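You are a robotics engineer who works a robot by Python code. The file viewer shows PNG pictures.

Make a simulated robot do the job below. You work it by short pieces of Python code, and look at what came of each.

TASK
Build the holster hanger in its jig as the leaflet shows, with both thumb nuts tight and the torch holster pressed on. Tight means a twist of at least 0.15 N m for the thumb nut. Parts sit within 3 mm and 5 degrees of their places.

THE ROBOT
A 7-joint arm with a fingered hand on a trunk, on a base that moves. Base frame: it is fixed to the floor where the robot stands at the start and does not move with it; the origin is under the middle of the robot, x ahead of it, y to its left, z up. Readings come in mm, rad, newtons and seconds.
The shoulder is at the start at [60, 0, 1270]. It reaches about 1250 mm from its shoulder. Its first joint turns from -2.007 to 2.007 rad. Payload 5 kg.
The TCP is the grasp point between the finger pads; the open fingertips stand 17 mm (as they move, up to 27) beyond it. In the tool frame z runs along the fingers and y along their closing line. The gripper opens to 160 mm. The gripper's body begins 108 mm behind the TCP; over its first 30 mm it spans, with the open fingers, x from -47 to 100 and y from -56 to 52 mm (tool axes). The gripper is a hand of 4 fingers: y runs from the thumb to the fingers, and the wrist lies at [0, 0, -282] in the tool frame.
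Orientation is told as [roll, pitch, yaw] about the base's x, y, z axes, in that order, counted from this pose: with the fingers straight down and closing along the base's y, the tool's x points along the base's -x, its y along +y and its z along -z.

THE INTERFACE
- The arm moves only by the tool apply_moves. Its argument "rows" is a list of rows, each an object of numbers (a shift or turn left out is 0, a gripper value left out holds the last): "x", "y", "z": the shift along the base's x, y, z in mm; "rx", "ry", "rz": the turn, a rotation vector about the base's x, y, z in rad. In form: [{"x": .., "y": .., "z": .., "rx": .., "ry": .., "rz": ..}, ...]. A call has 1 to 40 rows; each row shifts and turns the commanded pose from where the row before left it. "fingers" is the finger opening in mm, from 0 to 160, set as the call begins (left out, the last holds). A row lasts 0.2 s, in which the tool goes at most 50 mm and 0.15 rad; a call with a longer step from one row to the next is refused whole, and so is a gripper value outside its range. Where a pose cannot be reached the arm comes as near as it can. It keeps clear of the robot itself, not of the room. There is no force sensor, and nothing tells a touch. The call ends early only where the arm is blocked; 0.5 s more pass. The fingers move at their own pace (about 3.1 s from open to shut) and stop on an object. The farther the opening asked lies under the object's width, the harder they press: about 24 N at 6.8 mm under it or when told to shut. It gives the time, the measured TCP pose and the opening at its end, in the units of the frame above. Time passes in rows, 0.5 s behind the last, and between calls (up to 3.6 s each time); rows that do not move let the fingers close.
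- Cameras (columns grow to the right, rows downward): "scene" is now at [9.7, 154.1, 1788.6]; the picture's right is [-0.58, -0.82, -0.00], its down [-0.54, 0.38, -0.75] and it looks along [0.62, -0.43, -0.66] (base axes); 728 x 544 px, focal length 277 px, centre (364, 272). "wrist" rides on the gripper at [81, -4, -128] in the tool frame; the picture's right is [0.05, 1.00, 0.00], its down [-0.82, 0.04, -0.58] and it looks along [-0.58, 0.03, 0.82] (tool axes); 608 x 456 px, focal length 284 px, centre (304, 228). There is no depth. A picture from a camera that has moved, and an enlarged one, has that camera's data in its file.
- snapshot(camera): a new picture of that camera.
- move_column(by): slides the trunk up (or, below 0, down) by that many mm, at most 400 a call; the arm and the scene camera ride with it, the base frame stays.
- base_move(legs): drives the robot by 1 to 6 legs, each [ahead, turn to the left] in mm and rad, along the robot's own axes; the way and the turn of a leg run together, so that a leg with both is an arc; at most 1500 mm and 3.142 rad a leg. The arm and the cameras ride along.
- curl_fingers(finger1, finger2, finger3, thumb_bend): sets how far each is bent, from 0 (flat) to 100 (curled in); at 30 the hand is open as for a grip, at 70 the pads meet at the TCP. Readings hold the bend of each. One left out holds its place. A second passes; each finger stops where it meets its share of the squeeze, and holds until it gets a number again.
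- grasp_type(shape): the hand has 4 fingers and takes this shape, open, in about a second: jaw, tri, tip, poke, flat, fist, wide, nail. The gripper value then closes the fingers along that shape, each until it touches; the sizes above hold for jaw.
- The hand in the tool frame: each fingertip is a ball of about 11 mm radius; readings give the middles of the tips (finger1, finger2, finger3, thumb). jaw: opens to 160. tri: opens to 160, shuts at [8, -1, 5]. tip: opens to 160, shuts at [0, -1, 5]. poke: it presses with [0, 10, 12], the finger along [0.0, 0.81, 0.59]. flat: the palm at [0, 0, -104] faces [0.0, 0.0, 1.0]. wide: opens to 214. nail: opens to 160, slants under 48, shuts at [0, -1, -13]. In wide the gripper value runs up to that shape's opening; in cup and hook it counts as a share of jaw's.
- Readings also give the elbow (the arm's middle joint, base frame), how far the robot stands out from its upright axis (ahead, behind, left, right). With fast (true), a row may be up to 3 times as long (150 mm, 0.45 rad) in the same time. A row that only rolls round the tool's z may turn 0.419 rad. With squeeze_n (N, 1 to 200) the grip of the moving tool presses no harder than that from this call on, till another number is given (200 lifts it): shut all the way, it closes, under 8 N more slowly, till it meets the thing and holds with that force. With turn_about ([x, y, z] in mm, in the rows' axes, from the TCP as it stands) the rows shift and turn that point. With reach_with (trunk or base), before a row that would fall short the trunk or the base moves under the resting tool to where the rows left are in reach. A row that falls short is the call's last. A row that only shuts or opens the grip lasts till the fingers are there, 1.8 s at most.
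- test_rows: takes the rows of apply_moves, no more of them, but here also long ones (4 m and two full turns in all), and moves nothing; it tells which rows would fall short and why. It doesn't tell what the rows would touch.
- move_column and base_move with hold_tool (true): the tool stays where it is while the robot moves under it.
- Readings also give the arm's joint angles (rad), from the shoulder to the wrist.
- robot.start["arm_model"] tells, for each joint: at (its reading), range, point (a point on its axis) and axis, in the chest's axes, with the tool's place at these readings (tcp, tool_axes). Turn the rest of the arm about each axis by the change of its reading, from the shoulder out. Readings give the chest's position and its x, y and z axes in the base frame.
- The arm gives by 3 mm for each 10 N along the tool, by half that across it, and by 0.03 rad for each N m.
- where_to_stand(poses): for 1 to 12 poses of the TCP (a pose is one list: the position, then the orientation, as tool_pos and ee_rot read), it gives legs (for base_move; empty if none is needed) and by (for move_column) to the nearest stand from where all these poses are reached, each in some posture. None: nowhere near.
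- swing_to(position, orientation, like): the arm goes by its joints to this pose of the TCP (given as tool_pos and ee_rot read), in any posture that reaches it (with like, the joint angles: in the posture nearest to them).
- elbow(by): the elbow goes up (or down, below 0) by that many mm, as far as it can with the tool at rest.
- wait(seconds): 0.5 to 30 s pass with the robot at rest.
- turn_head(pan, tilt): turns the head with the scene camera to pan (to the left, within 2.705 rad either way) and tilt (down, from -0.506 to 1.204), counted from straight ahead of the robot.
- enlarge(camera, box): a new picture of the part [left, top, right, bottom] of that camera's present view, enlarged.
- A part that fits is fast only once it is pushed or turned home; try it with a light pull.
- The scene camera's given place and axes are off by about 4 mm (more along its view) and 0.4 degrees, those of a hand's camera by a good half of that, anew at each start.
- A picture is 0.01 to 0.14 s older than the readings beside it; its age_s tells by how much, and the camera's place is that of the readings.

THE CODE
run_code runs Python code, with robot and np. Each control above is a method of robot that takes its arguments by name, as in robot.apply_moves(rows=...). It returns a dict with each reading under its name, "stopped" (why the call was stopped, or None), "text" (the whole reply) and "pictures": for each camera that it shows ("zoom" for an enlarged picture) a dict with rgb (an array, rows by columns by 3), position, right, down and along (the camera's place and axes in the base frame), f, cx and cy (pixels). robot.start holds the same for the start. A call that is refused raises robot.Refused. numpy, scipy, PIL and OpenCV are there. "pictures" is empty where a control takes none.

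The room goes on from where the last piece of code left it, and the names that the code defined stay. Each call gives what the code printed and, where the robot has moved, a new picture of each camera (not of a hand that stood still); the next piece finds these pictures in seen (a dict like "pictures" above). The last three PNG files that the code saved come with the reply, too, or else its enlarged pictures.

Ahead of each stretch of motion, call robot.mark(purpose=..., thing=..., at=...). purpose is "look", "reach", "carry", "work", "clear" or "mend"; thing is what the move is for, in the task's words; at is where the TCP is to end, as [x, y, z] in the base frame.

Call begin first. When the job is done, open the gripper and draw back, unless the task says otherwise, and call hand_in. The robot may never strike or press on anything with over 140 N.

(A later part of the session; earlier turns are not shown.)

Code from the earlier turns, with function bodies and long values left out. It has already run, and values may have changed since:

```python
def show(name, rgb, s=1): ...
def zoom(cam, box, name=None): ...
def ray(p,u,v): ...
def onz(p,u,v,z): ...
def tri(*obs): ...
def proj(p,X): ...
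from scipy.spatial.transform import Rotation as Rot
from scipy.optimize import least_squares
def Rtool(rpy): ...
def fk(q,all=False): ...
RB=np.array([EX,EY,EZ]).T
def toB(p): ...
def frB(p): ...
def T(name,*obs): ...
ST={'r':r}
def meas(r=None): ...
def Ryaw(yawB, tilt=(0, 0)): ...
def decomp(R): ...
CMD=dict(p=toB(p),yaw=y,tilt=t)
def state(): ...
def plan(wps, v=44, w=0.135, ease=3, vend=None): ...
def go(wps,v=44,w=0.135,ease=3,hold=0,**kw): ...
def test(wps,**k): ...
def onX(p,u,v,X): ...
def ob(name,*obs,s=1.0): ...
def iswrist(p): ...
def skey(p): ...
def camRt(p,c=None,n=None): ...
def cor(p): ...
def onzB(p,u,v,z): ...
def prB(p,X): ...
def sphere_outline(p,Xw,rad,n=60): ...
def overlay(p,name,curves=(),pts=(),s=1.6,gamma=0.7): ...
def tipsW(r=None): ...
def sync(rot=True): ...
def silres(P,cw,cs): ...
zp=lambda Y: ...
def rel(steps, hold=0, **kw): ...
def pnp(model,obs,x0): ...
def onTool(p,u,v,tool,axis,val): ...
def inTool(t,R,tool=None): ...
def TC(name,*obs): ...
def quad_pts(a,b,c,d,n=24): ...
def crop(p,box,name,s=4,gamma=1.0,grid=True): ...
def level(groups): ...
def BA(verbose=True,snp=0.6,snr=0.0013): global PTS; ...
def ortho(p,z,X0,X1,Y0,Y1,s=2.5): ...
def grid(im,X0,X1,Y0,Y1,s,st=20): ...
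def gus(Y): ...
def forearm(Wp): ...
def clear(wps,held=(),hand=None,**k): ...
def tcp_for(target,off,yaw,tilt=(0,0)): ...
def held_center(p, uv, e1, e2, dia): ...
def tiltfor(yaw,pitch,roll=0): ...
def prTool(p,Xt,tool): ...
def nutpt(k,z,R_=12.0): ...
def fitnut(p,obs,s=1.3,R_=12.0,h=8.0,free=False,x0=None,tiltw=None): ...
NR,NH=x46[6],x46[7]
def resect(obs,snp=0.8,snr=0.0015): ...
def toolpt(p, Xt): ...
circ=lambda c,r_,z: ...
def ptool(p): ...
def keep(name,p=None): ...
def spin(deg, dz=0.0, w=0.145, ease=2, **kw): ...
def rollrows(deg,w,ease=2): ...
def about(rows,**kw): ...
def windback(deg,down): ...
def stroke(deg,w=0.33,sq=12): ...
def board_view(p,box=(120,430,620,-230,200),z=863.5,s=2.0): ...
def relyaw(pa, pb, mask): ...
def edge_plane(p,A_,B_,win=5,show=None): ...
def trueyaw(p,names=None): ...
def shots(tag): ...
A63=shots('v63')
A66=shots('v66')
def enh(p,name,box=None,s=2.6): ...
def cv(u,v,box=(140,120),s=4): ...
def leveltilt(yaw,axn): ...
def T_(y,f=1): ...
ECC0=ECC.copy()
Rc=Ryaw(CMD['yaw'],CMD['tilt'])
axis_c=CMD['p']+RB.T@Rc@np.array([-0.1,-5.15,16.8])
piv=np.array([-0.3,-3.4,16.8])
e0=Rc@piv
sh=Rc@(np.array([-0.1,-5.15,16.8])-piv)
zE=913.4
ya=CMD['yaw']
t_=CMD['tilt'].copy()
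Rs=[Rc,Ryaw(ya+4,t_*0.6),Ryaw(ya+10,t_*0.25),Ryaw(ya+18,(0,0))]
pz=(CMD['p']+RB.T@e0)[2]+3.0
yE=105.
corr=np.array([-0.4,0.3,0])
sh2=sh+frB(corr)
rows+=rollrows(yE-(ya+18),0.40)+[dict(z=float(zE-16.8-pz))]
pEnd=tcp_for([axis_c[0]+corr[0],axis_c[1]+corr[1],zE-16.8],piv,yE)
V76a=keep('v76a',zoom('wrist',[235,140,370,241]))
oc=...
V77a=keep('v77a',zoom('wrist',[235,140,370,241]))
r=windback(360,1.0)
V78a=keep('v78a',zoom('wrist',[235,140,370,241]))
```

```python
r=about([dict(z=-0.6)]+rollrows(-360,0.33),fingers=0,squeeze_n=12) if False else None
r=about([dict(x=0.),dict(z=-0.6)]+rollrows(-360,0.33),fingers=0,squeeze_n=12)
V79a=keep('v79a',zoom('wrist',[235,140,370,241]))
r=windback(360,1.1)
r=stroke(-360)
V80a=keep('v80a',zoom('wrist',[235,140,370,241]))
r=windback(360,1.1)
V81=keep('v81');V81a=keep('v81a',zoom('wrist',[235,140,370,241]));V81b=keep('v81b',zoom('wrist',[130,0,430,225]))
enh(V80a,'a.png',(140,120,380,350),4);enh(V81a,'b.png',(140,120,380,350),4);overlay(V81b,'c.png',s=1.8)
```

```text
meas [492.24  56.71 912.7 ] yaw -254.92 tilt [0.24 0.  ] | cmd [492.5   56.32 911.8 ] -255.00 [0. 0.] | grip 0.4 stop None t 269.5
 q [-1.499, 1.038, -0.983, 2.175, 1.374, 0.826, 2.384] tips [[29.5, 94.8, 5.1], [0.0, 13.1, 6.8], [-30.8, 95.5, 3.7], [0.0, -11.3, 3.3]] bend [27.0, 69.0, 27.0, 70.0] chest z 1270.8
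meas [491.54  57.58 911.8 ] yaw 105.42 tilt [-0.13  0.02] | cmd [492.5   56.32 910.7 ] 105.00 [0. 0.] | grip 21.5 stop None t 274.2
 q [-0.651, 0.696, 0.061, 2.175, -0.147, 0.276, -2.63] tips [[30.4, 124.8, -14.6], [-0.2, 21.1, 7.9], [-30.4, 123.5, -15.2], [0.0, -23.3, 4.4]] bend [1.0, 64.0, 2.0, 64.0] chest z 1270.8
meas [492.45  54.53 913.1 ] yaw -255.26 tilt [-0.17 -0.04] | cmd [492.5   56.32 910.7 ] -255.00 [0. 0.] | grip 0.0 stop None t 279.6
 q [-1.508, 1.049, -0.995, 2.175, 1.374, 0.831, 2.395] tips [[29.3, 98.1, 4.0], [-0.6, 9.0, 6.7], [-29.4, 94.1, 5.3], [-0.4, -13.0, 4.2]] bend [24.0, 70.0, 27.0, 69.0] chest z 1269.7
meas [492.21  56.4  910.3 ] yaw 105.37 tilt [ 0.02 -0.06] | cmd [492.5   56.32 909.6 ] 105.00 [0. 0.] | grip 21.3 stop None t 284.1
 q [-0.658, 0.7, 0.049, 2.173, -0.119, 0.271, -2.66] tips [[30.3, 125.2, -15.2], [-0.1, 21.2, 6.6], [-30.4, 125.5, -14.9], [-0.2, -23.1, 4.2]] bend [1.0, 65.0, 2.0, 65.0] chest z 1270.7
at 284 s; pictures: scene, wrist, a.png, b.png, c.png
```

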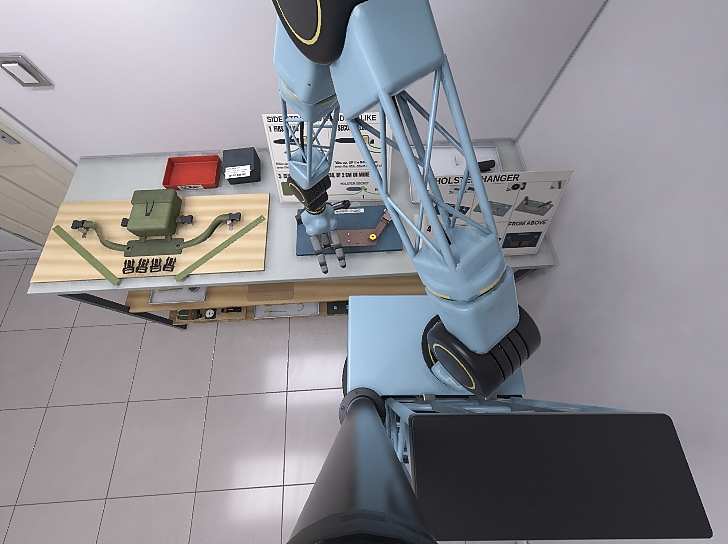

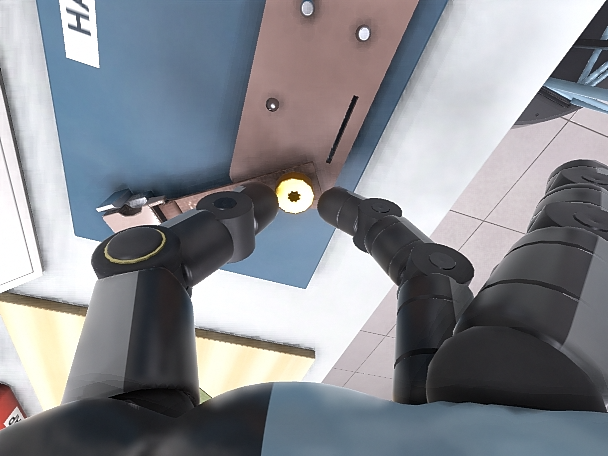

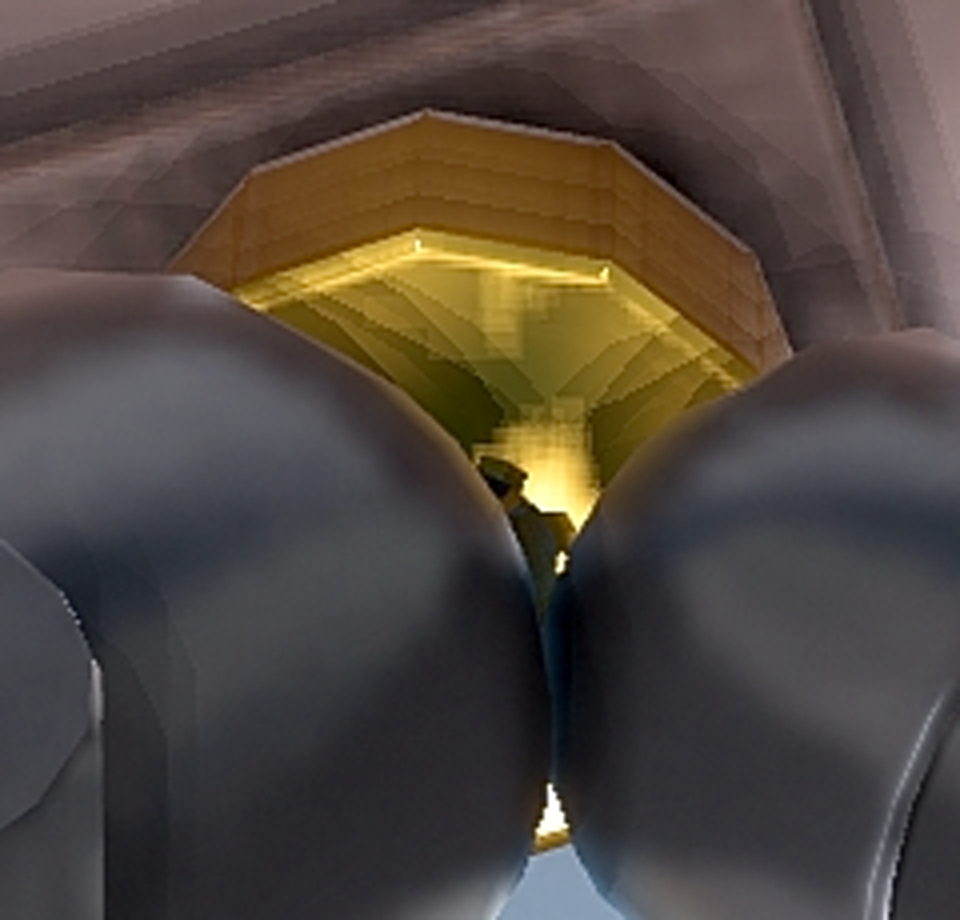

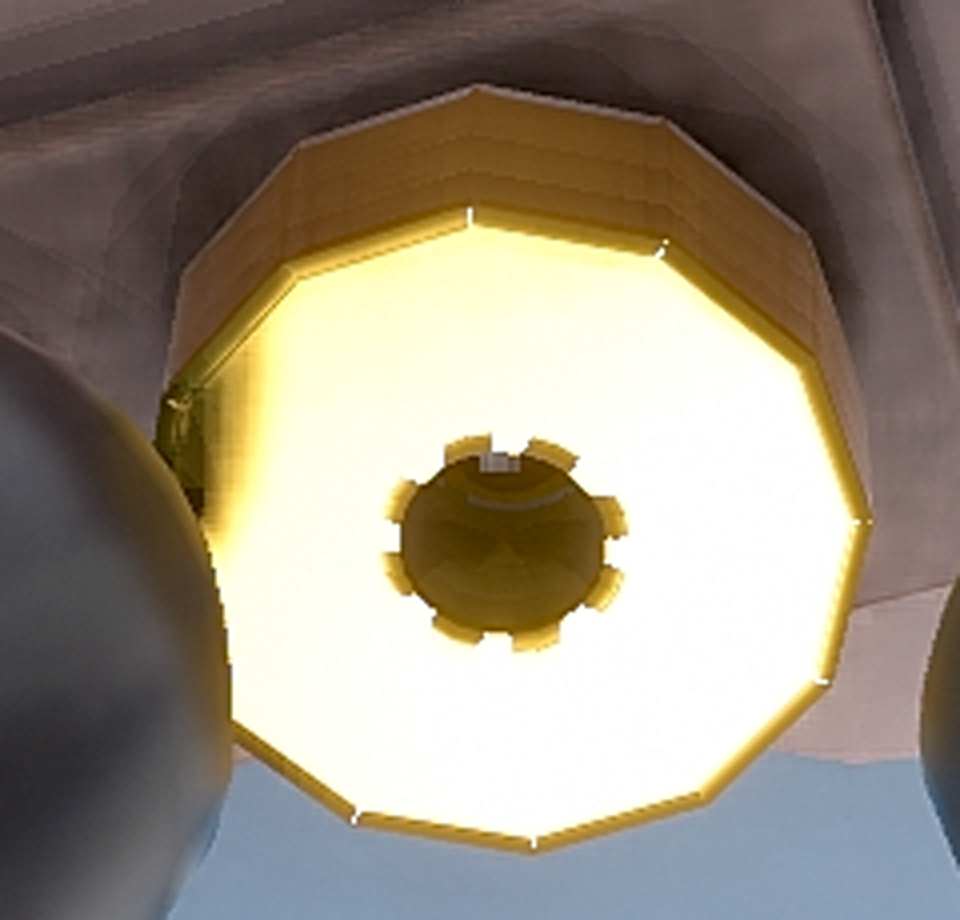

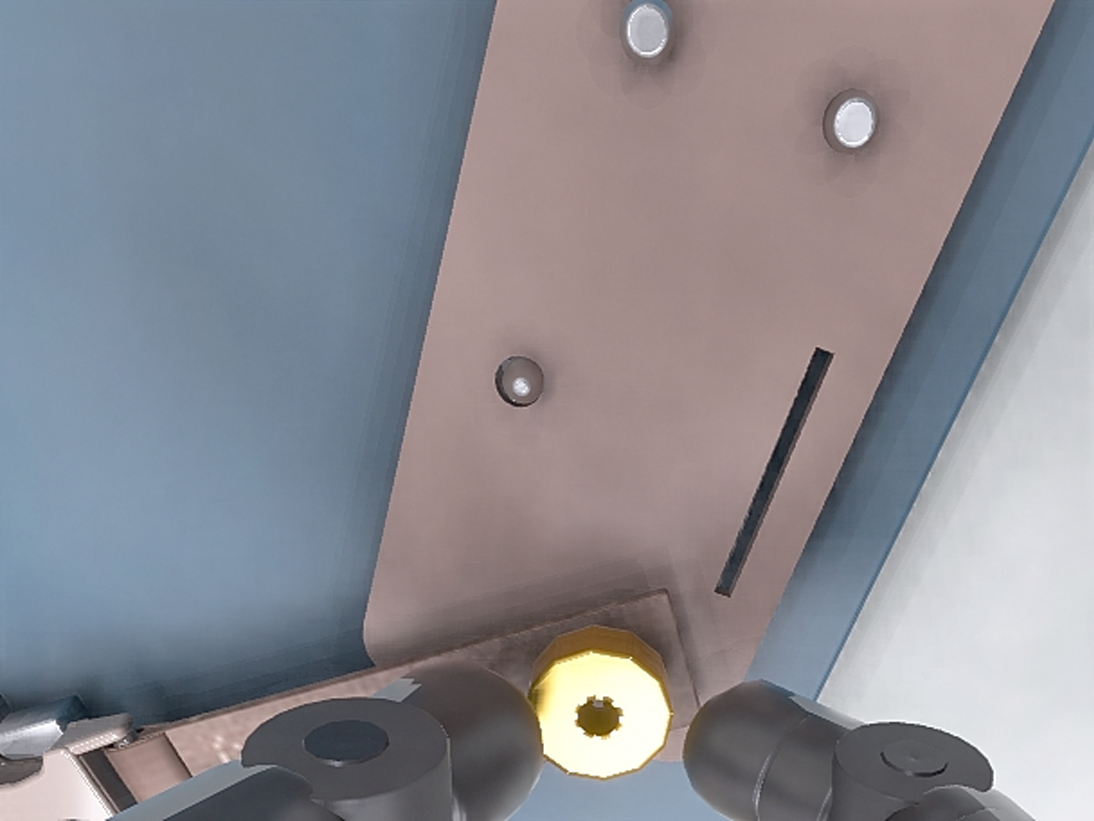

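```python
V81c=keep('v81c',zoom('wrist',[10,0,130,90]))
oc=[(-1,0,471,205),(0,0,668,240),(1,0,815,357),(2,0,870,523),(3,0,829,688),(4,0,707,805),(5,0,534,853),(6,0,351,825),(-2,0,286,263),(-3,0,166,386),(-1,1,477,85),(0,1,665,117),(1,1,808,231),(-2,1,298,145),(-3,1,181,274),(None,0,505,543)]
x81=fitnut(V81a,[(k,b)+cv(u,v) for k,b,u,v in oc],s=1.0,R_=NR,h=NH,x0=[0,-3,16,0,0,0.2])
overlay(V81c,'a.png',s=1.3);enh(V79a,'b.png',(140,120,380,350),4)
V81d=keep('v81d',zoom('wrist',[250,220,370,310]));overlay(V81d,'c.png',s=1.3)
```

```text
centre [ 0.59 -2.96 15.87] rot deg [ 0.23 -0.75  8.71] [] rms 0.64
at 284 s; pictures: a.png, b.png, c.png
```

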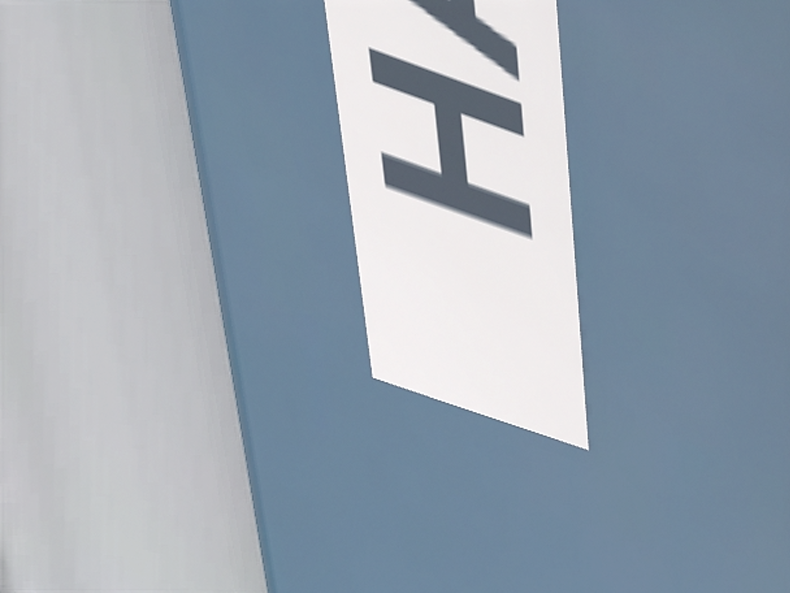

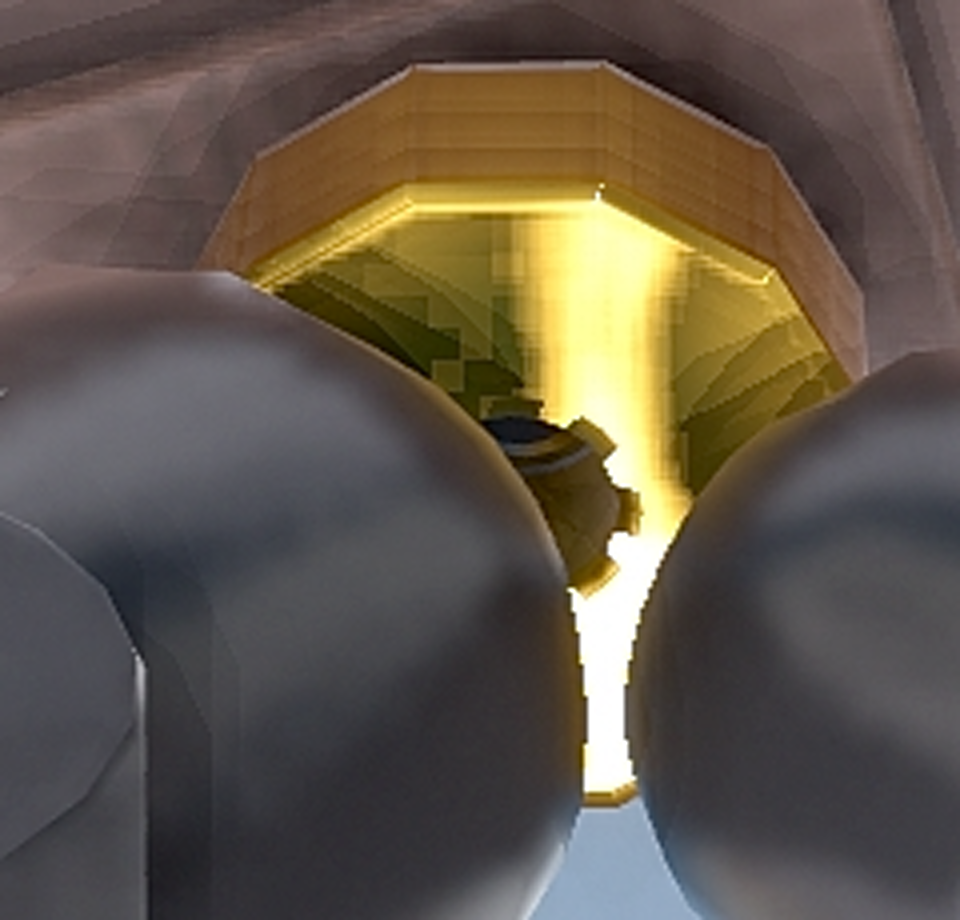

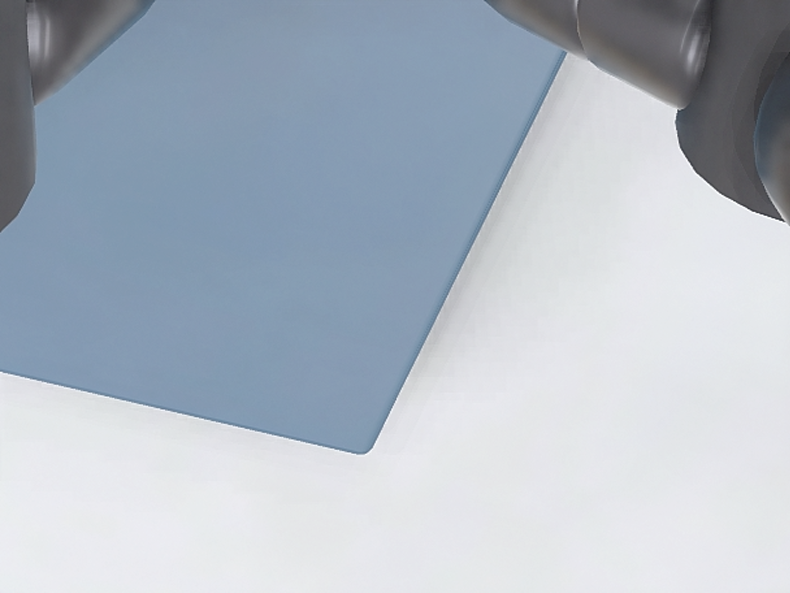

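```python
resect([('tipL',V81b,521/1.8,386/1.8),('snapNear',V81b,855/1.8,122/1.8),('snapFar',V81b,648/1.8,30/1.8),('slotL i',V81b,825/1.8,351/1.8),('label lf',V81c,372/1.3,378/1.3),('label ln',V81c,589/1.3,450/1.3),('jig fl',V81d,368/1.3,456/1.3)])
print('nut top',toolpt(V81a,x81[:3]),'tcp',toolpt(V81a,[0,0,0]))
# height from the ray through the bore centre and the stud's known axis
def ht(p,u,v,xy):
    s_=least_squares(lambda z:onzB(p,u,v,z[0])[:2]-xy,[894.]);return s_.x[0],s_.fun
print(ht(V81a,*cv(505,543),PTS['studL'][:2]))
enh(A66['nut'],'a.png',(140,120,380,350),4);overlay(A66['top'],'b.png',s=1.6)
enh(A63['nut'],'c.png',(140,120,380,350),4)
```

```text
resect [1.17 0.24 0.08] [ 0.05  0.09 -0.09] res [-1.54  3.2   0.02 -1.88  0.44  0.74  2.78 -1.63  0.67  1.06 -0.62 -0.06
 -1.79 -1.02]
nut top [495.19  56.38 894.5 ] tcp [492.15  56.17 910.36]
(np.float64(893.8011857236953), array([0.7 , 0.18]))
at 284 s; pictures: a.png, b.png, c.png
```

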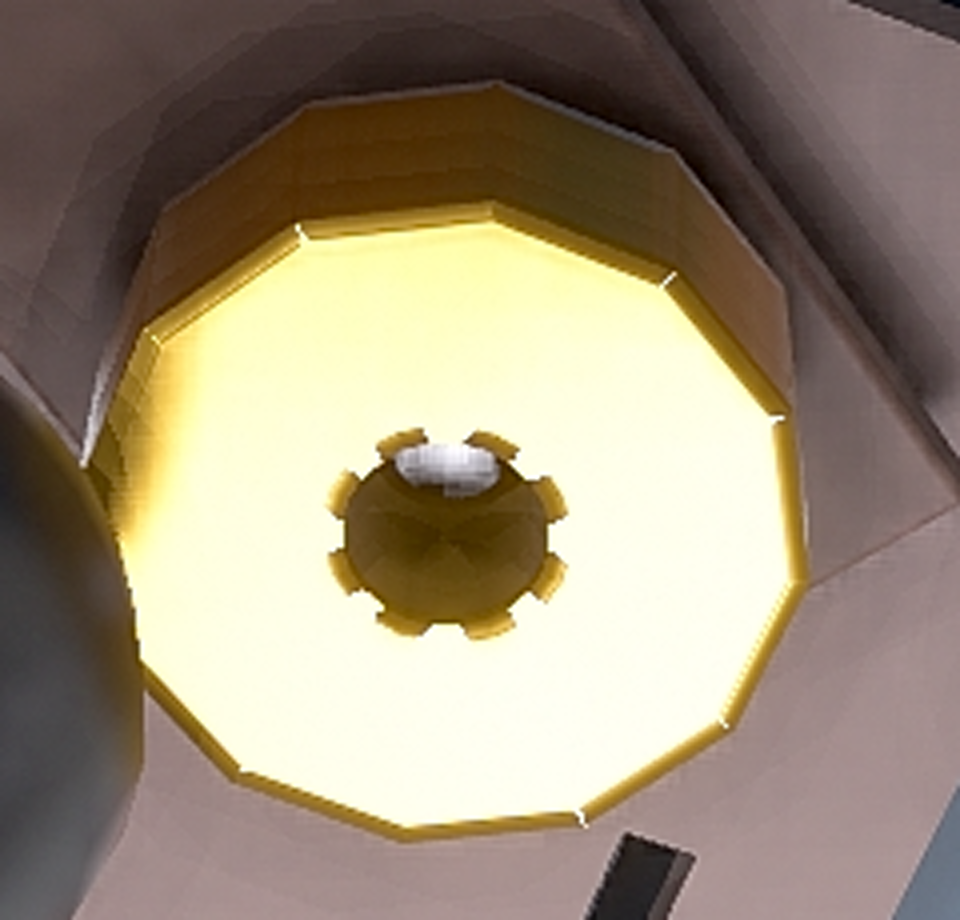

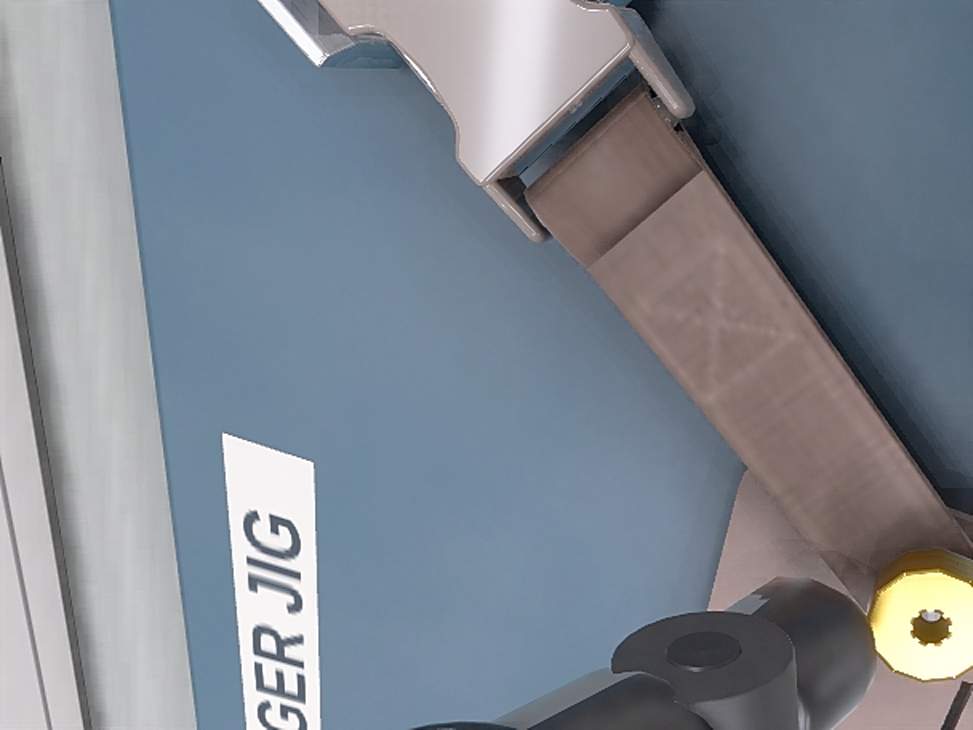

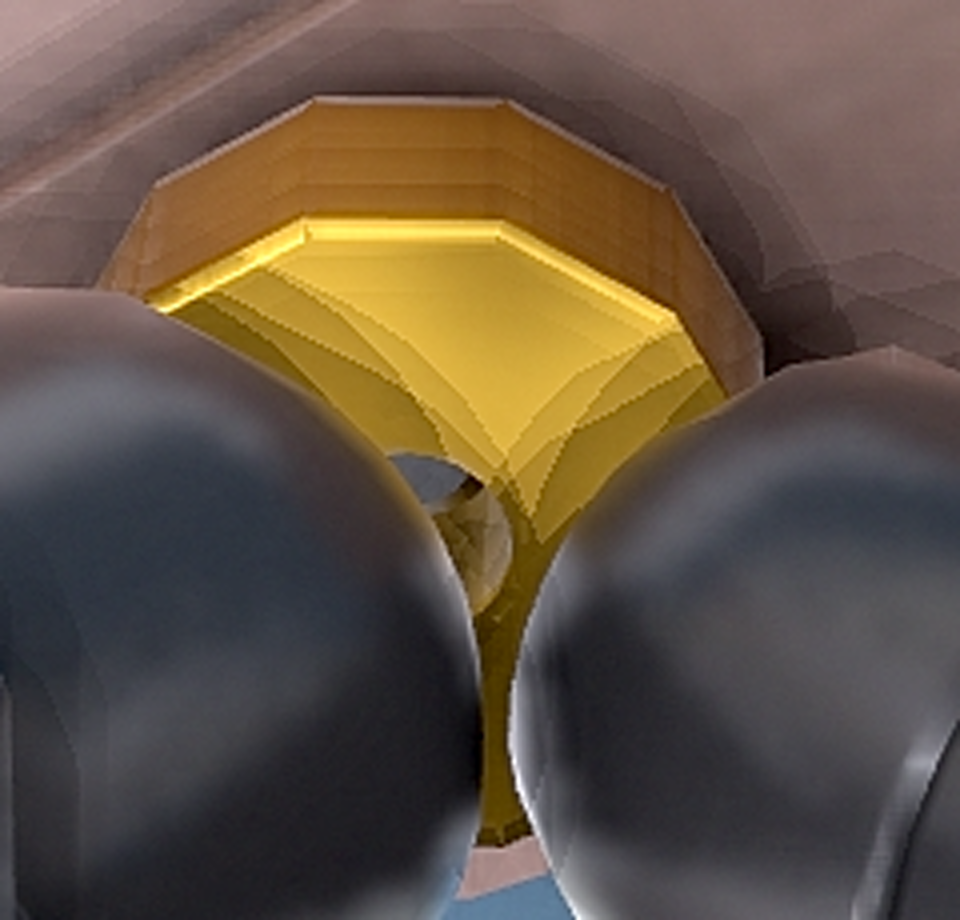

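```python
oc=[(-1,0,297,222),(0,0,494,202),(1,0,676,272),(2,0,791,414),(3,0,808,585),(4,0,731,731),(5,0,586,826),(6,0,403,842),(7,0,232,779),(-2,0,143,330),(-1,1,307,102),(0,1,498,82),(1,1,674,149),(2,1,787,288),(-2,1,162,206),(None,0,447,533)]
x66=fitnut(A66['nut'],[(k,b)+cv(u,v) for k,b,u,v in oc],s=1.0,R_=NR,h=NH,x0=[0,-3,16,0,0,-0.1])
F=A66['full']
print({k:np.round(prB(F,PTS[k]),1) for k in PTS if np.all(np.abs(prB(F,PTS[k])-[304,228])<[304,228])})
overlay(A66['top2'],'a.png',s=1.6);overlay(F,'b.png',s=2.4)
```

```text
centre [ 0.5  -4.82 16.29] rot deg [ 0.28 -0.04 -9.25] [] rms 0.42
{'jig bl': array([ 77.4, 348.2]), 'jig fl': array([248.2, 379.4]), 'jig fr': array([444.7,  23.2]), 'label lf': array([ 81.8, 269.4]), 'label ln': array([102.5, 274. ]), 'label rf': array([ 71.7, 135.1]), 'label rn': array([100.2, 144.5]), 'nestL if': array([129.3, 335.8]), 'nestL in': array([148.3, 354.6]), 'nestL of': array([106.8, 339.9]), 'nestL on': array([126.9, 357.7]), 'nestR if': array([149.2,  42.3]), 'padL bl': array([196.8, 325.2]), 'padL br': array([209.7, 283.4]), 'padL fl': array([245.3, 335.8]), 'padL fr': array([263. , 297.2]), 'padR bl': array([225.2, 228. ]), 'padR br': array([247.9, 151.6]), 'padR fl': array([286.1, 246.2]), 'padR fr': array([318. , 177.5]), 'pinL': array([213.6, 299. ]), 'pinR': array([239.8, 219.3]), 'slotL i': array([265.7, 298.6]), 'slotR i': array([286.3, 255.5]), 'slotR o': array([305.8, 214.3]), 'snapFar': array([229.2, 269.7]), 'snapNear': array([264.1, 279. ]), 'studL': array([229.8, 344.1]), 'studR': array([294.9, 191.7]), 'tipL': array([212.3, 304.5]), 'tipR': array([237.9, 222.6])}
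at 284 s; pictures: a.png, b.png
```

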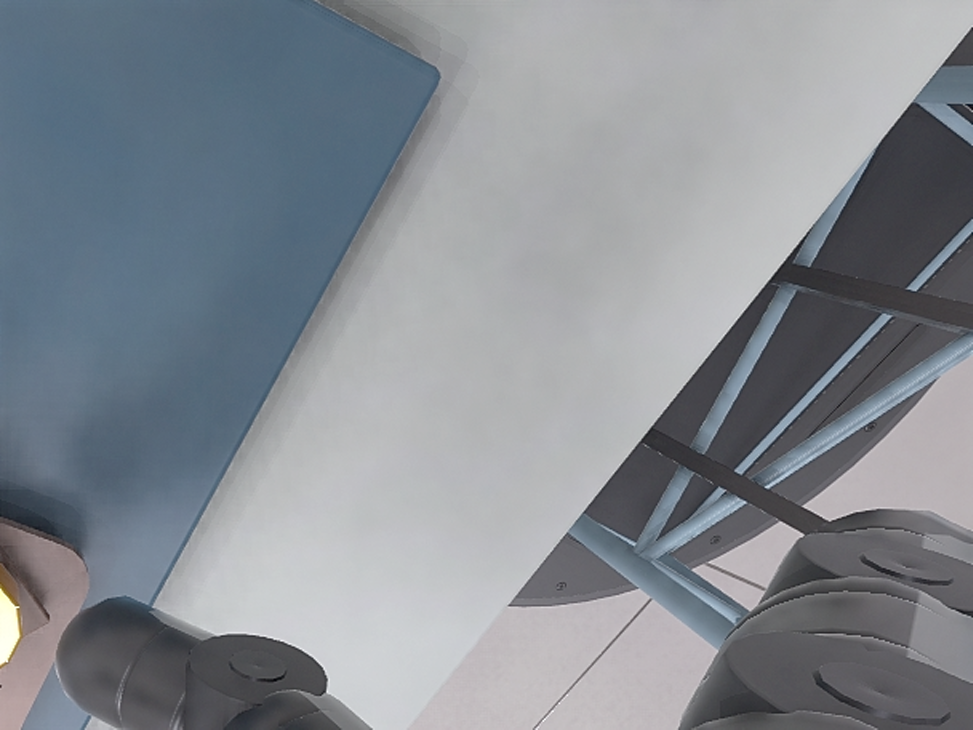

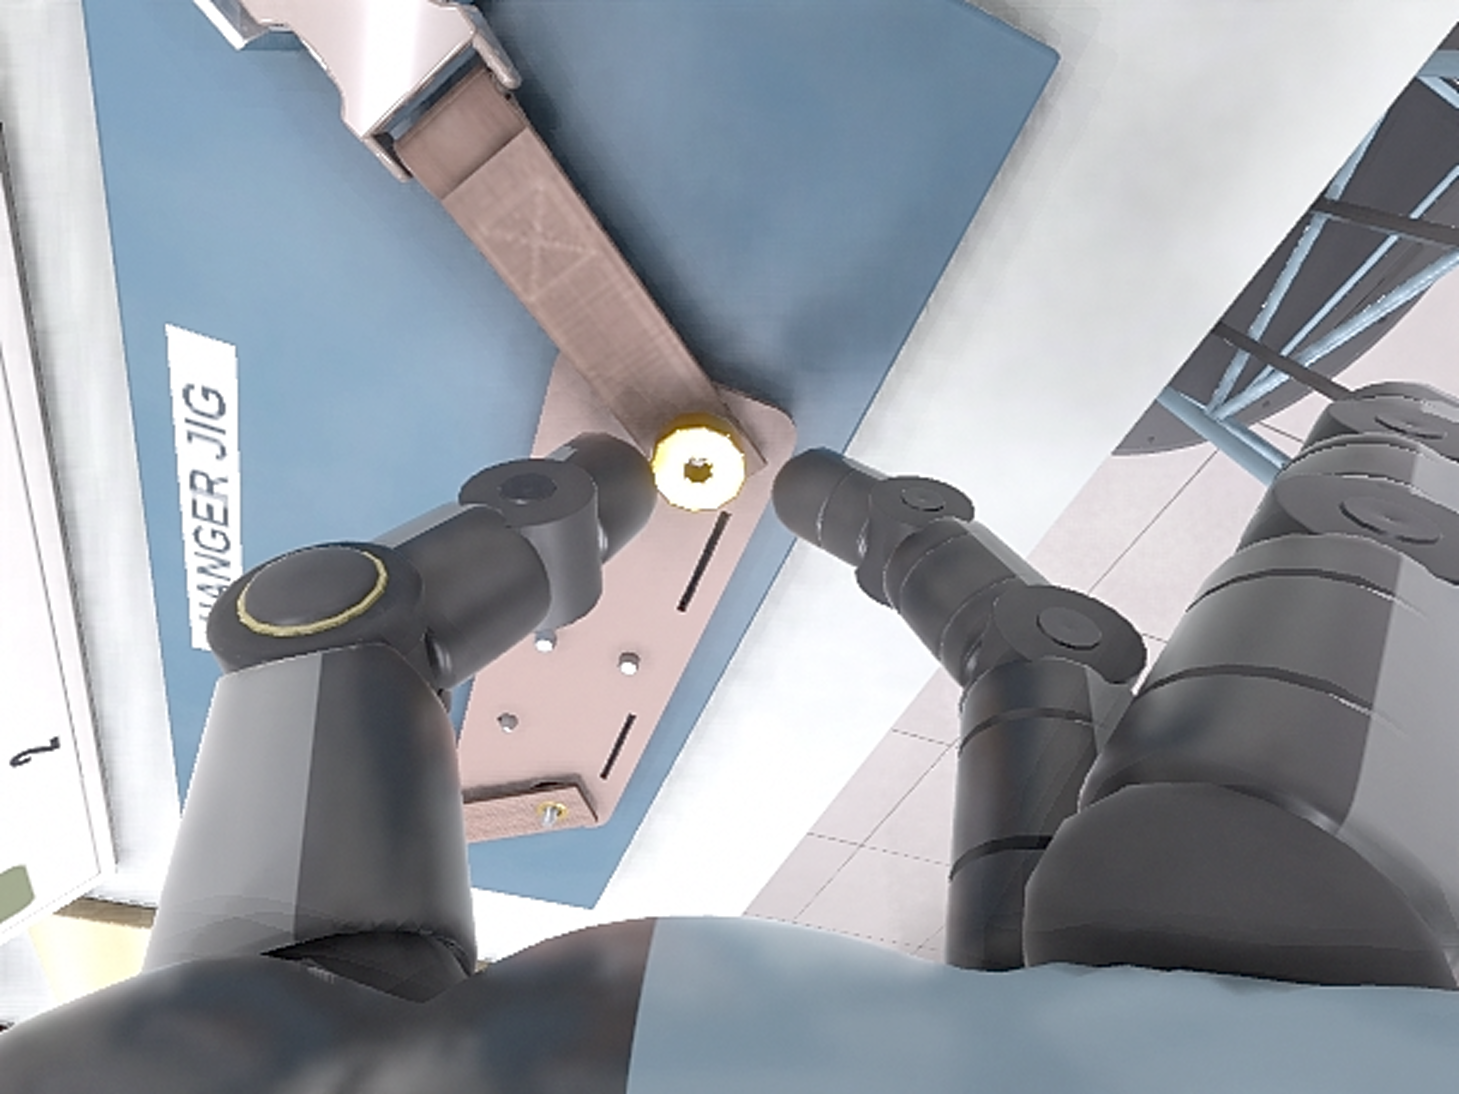

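```python
resect([('label rf',A66['top'],222/1.6,433/1.6),('label rn',A66['top'],314/1.6,463/1.6),('jig fr',A66['top2'],442/1.6,72/1.6),('snapNear',F,629/2.4,667/2.4),('studL',F,547/2.4,822/2.4),('jig fl',F,594/2.4,910/2.4),('slotR i',F,681/2.4,611/2.4),('slotR o',F,726/2.4,512/2.4),('slotL i',F,632/2.4,714/2.4),('tipL',F,505/2.4,727/2.4)])
print('right nut top',toolpt(A66['nut'],x66[:3]),'tcp',toolpt(A66['nut'],[0,0,0]), ht(A66['nut'],*cv(447,533),PTS['studR'][:2]))
```

```text
resect [ 2.05  0.17 -0.55] [-0.12 -0.07  0.02] res [ 0.29 -2.56 -1.02 -2.62 -5.95  0.29 -0.33  0.81  1.33  1.95 -1.59 -3.51
  0.92  0.34  2.69  0.58  1.88  0.52  0.38  2.3 ]
right nut top [ 493.83 -113.89  894.33] tcp [ 489.14 -114.95  910.63] (np.float64(893.1636192684607), array([0.37, 0.11]))
at 284 s; pictures: none, as the robot has not moved
```

```python
r=about([dict(rz=float(np.radians(-8.6)),z=-0.8),dict(x=0.),dict(x=0.),dict(x=0.),dict(x=0.)],fingers=0,squeeze_n=14)
V82a=keep('v82a',zoom('wrist',[235,140,370,241]))
r=about(rollrows(-105,0.22))
A83=shots('v83')
enh(V82a,'a.png',(140,120,380,350),4);enh(A83['nut'],'b.png',(140,120,380,350),4)
```

```text
meas [491.45  57.4  910.5 ] yaw 96.72 tilt [ 0.01 -0.11] | cmd [492.37  56.81 908.8 ] 96.40 [0. 0.] | grip 7.5 stop None t 285.6
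 q [-0.682, 0.698, 0.024, 2.175, -0.059, 0.269, -2.559] tips [[29.5, 114.5, -6.0], [-0.2, 11.0, 4.5], [-30.0, 116.4, -6.9], [0.0, -14.4, 2.9]] bend [11.0, 70.0, 9.0, 68.0] chest z 1270.7
meas [495.43  61.3  911.  ] yaw -8.48 tilt [-0.27  0.16] | cmd [495.92  60.89 908.8 ] -8.60 [0. 0.] | grip 6.5 stop None t 288.1
 q [-0.977, 0.733, -0.319, 2.155, 0.649, 0.351, -1.365] tips [[29.6, 93.8, 4.9], [-0.2, 10.0, 4.9], [-29.8, 94.7, 4.9], [0.0, -14.4, 2.9]] bend [27.0, 70.0, 27.0, 68.0] chest z 1270.5
at 288 s; pictures: scene, wrist, a.png, b.png
```

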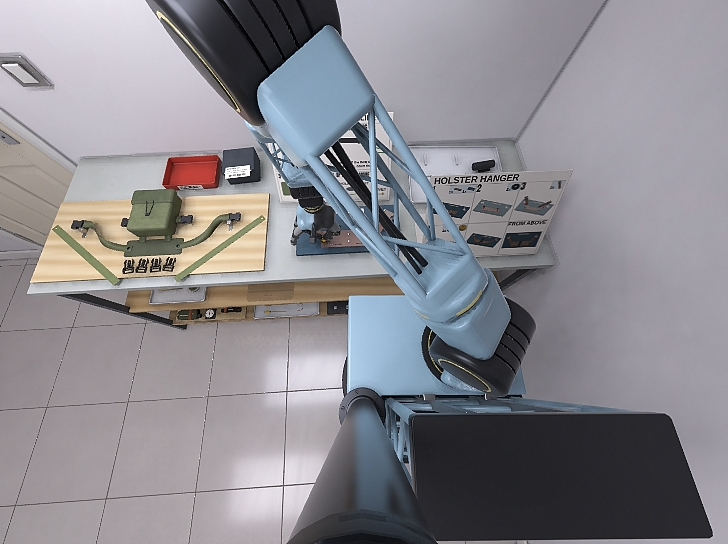

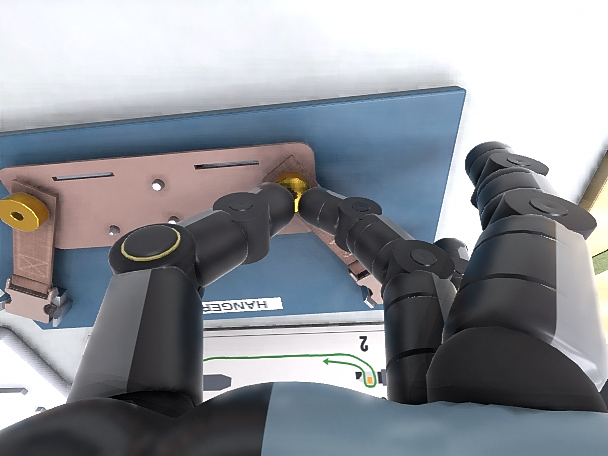

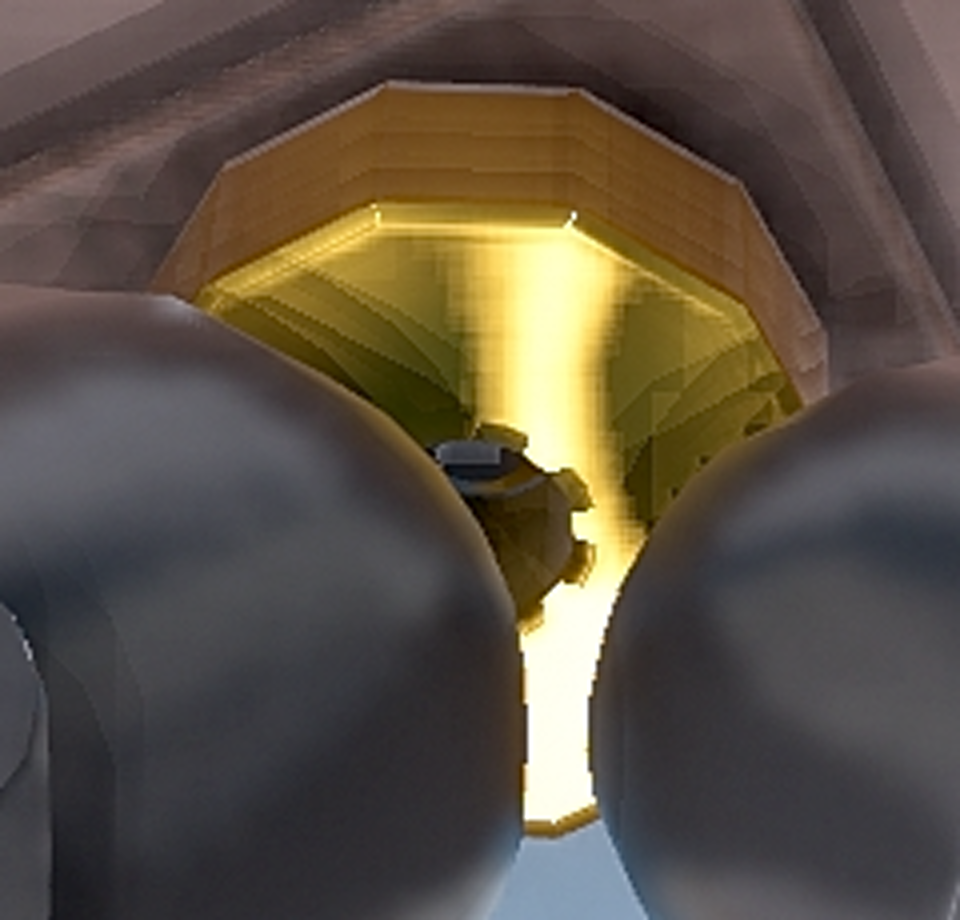

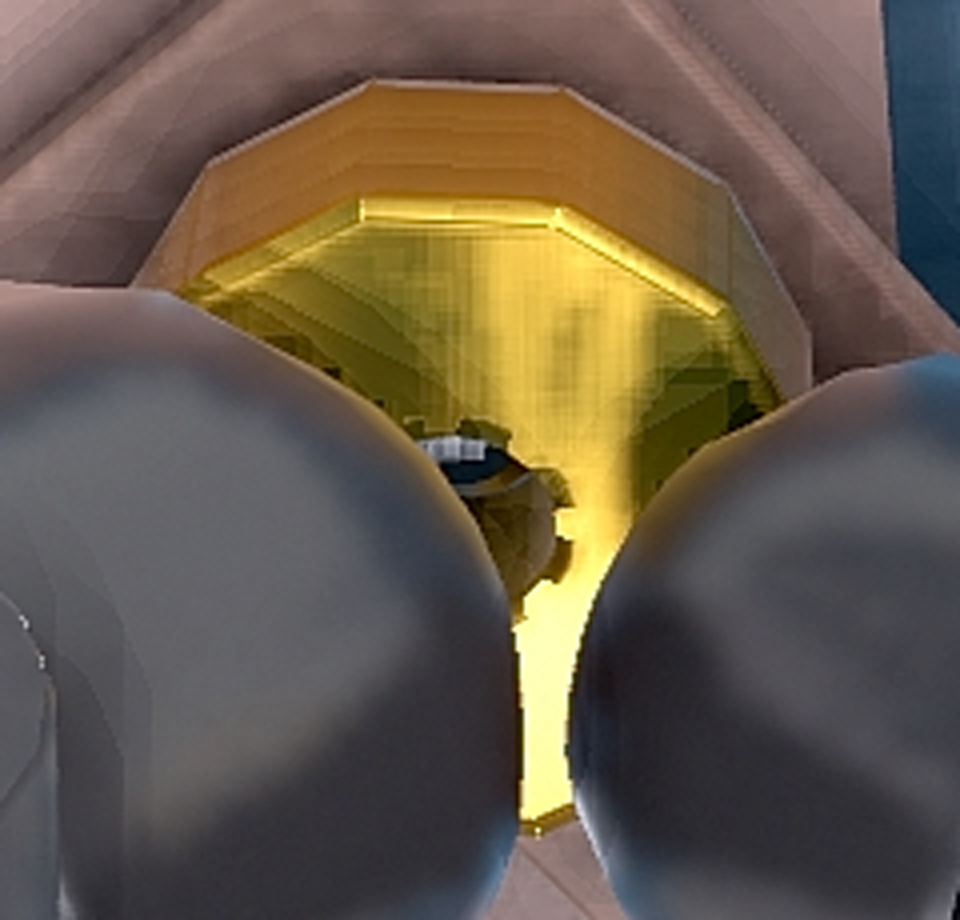

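```python
r=about(rollrows(-105,0.22))
A84=shots('v84')
enh(A84['nut'],'b.png',(140,120,380,350),4)
```

```text
meas [498.43  53.89 910.3 ] yaw -113.85 tilt [-0.26  0.12] | cmd [498.95  56.4  908.8 ] -113.60 [0. 0.] | grip 6.4 stop None t 290.4
 q [-1.281, 0.86, -0.7, 2.159, 1.131, 0.565, 0.072] tips [[29.6, 93.8, 4.9], [-0.2, 10.0, 4.9], [-29.8, 94.7, 4.9], [0.0, -14.4, 2.9]] bend [27.0, 70.0, 27.0, 68.0] chest z 1271.1
at 290 s; pictures: scene, wrist, b.png
```

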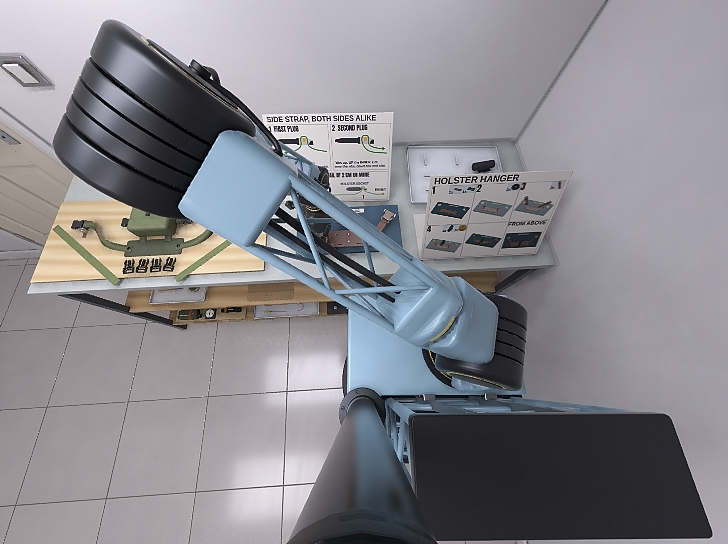

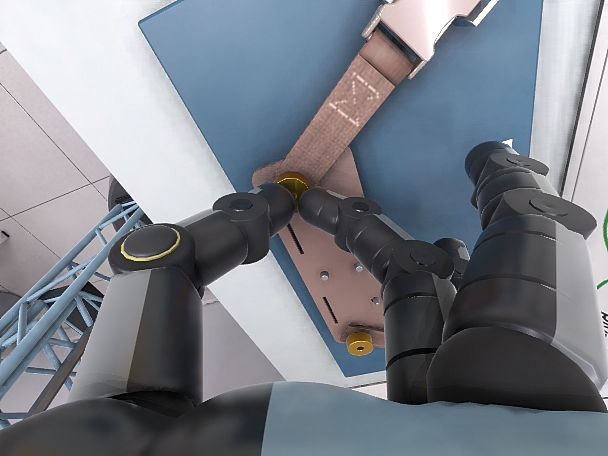

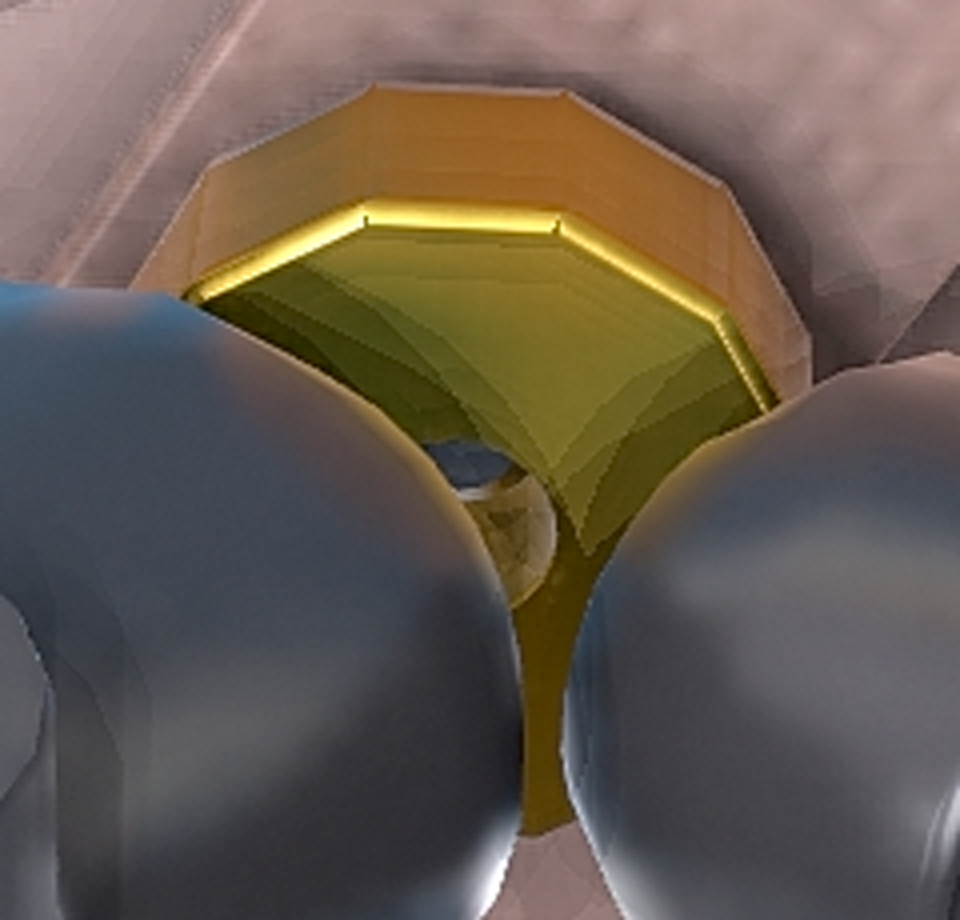

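```python
rows=rollrows(-135,0.2)
r=about([dict(z=-0.4)]+rows)
A85=shots('v85')
enh(A85['nut'],'b.png',(140,120,380,350),4)
```

```text
meas [492.09  55.9  909.7 ] yaw -248.73 tilt [0.02 0.26] | cmd [492.65  55.97 908.4 ] -248.60 [0. 0.] | grip 6.4 stop None t 293.6
 q [-1.496, 1.04, -0.977, 2.171, 1.367, 0.82, 2.285] tips [[29.6, 93.8, 4.9], [0.2, 11.1, 3.9], [-29.8, 94.7, 4.9], [0.0, -14.4, 2.9]] bend [27.0, 70.0, 27.0, 68.0] chest z 1268.2
at 294 s; pictures: scene, wrist, b.png
```

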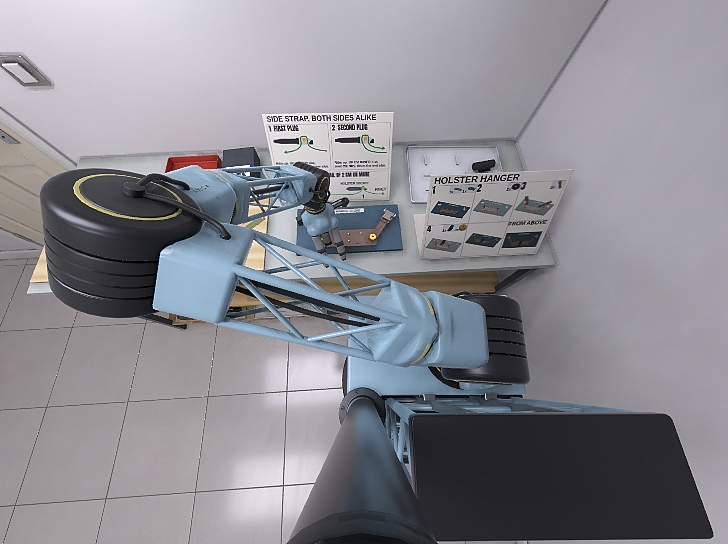

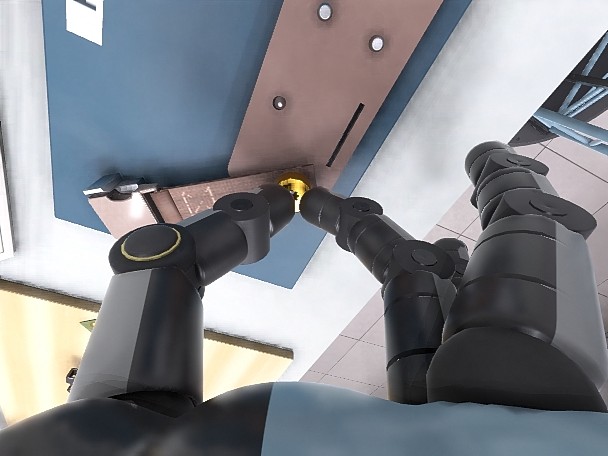

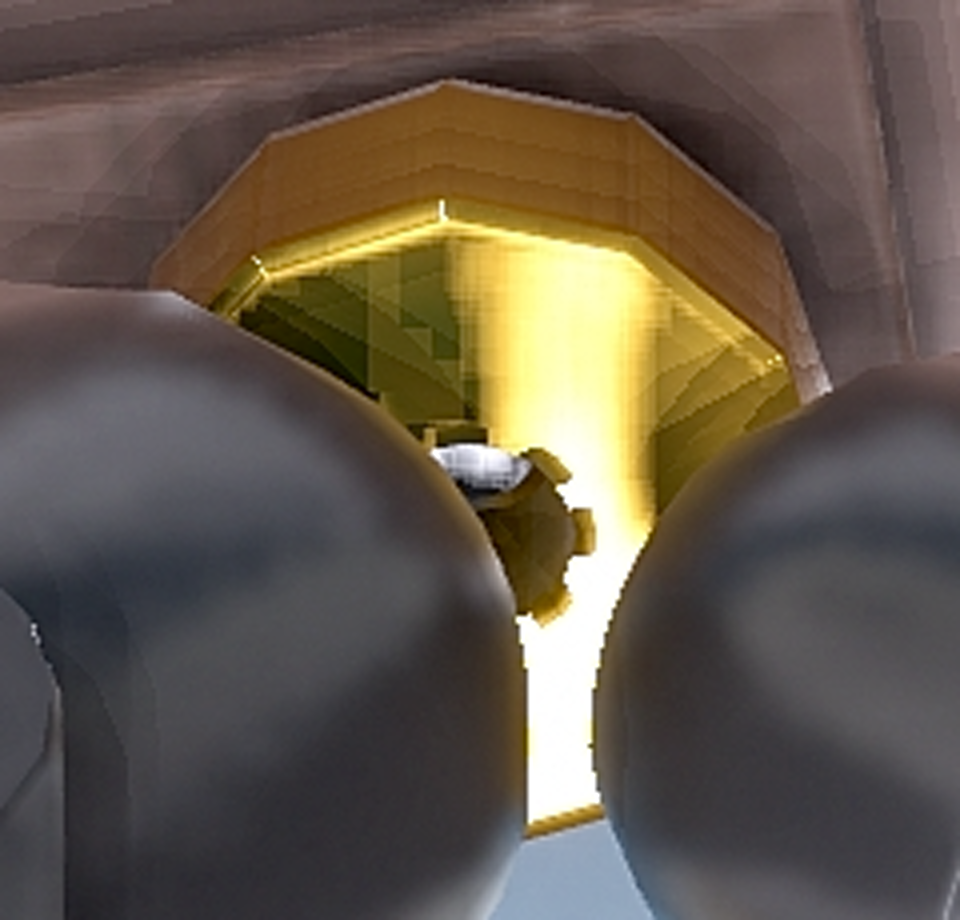

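```python
print('before',CMD['yaw']+180,trueyaw(A85['full']))
r=about([dict(x=0.),dict(x=0.)]+[dict(rz=float(np.radians(-a))) for a in (2,3,3,3,3,2)],fingers=0,squeeze_n=200)
A86=shots('v86')
print('after',CMD['yaw']+180,trueyaw(A86['full']))
enh(A86['nut'],'b.png',(140,120,380,350),4)
```

```text
before -68.6 {'jig front': (np.float64(-68.381), 116, 321), 'label near': (np.float64(-68.242), 34, 35), 'bench': (np.float64(-68.253), 68, 372)}
meas [491.94  57.51 908.8 ] yaw -264.49 tilt [0.04 0.18] | cmd [492.35  56.87 908.4 ] -264.60 [0. 0.] | grip 6.2 stop None t 295.4
 q [-1.506, 1.051, -0.991, 2.173, 1.381, 0.834, 2.553] tips [[29.9, 93.8, 4.0], [0.0, 10.3, 4.5], [-29.8, 94.7, 4.9], [0.0, -14.4, 2.9]] bend [27.0, 70.0, 27.0, 68.0] chest z 1268.0
after -84.60000000000002 {'jig front': (np.float64(-83.947), 95, 278), 'label near': (np.float64(-84.058), 91, 100), 'label far': (np.float64(-84.004), 76, 96), 'bench': (np.float64(-83.631), 52, 251)}
at 295 s; pictures: scene, wrist, b.png
```

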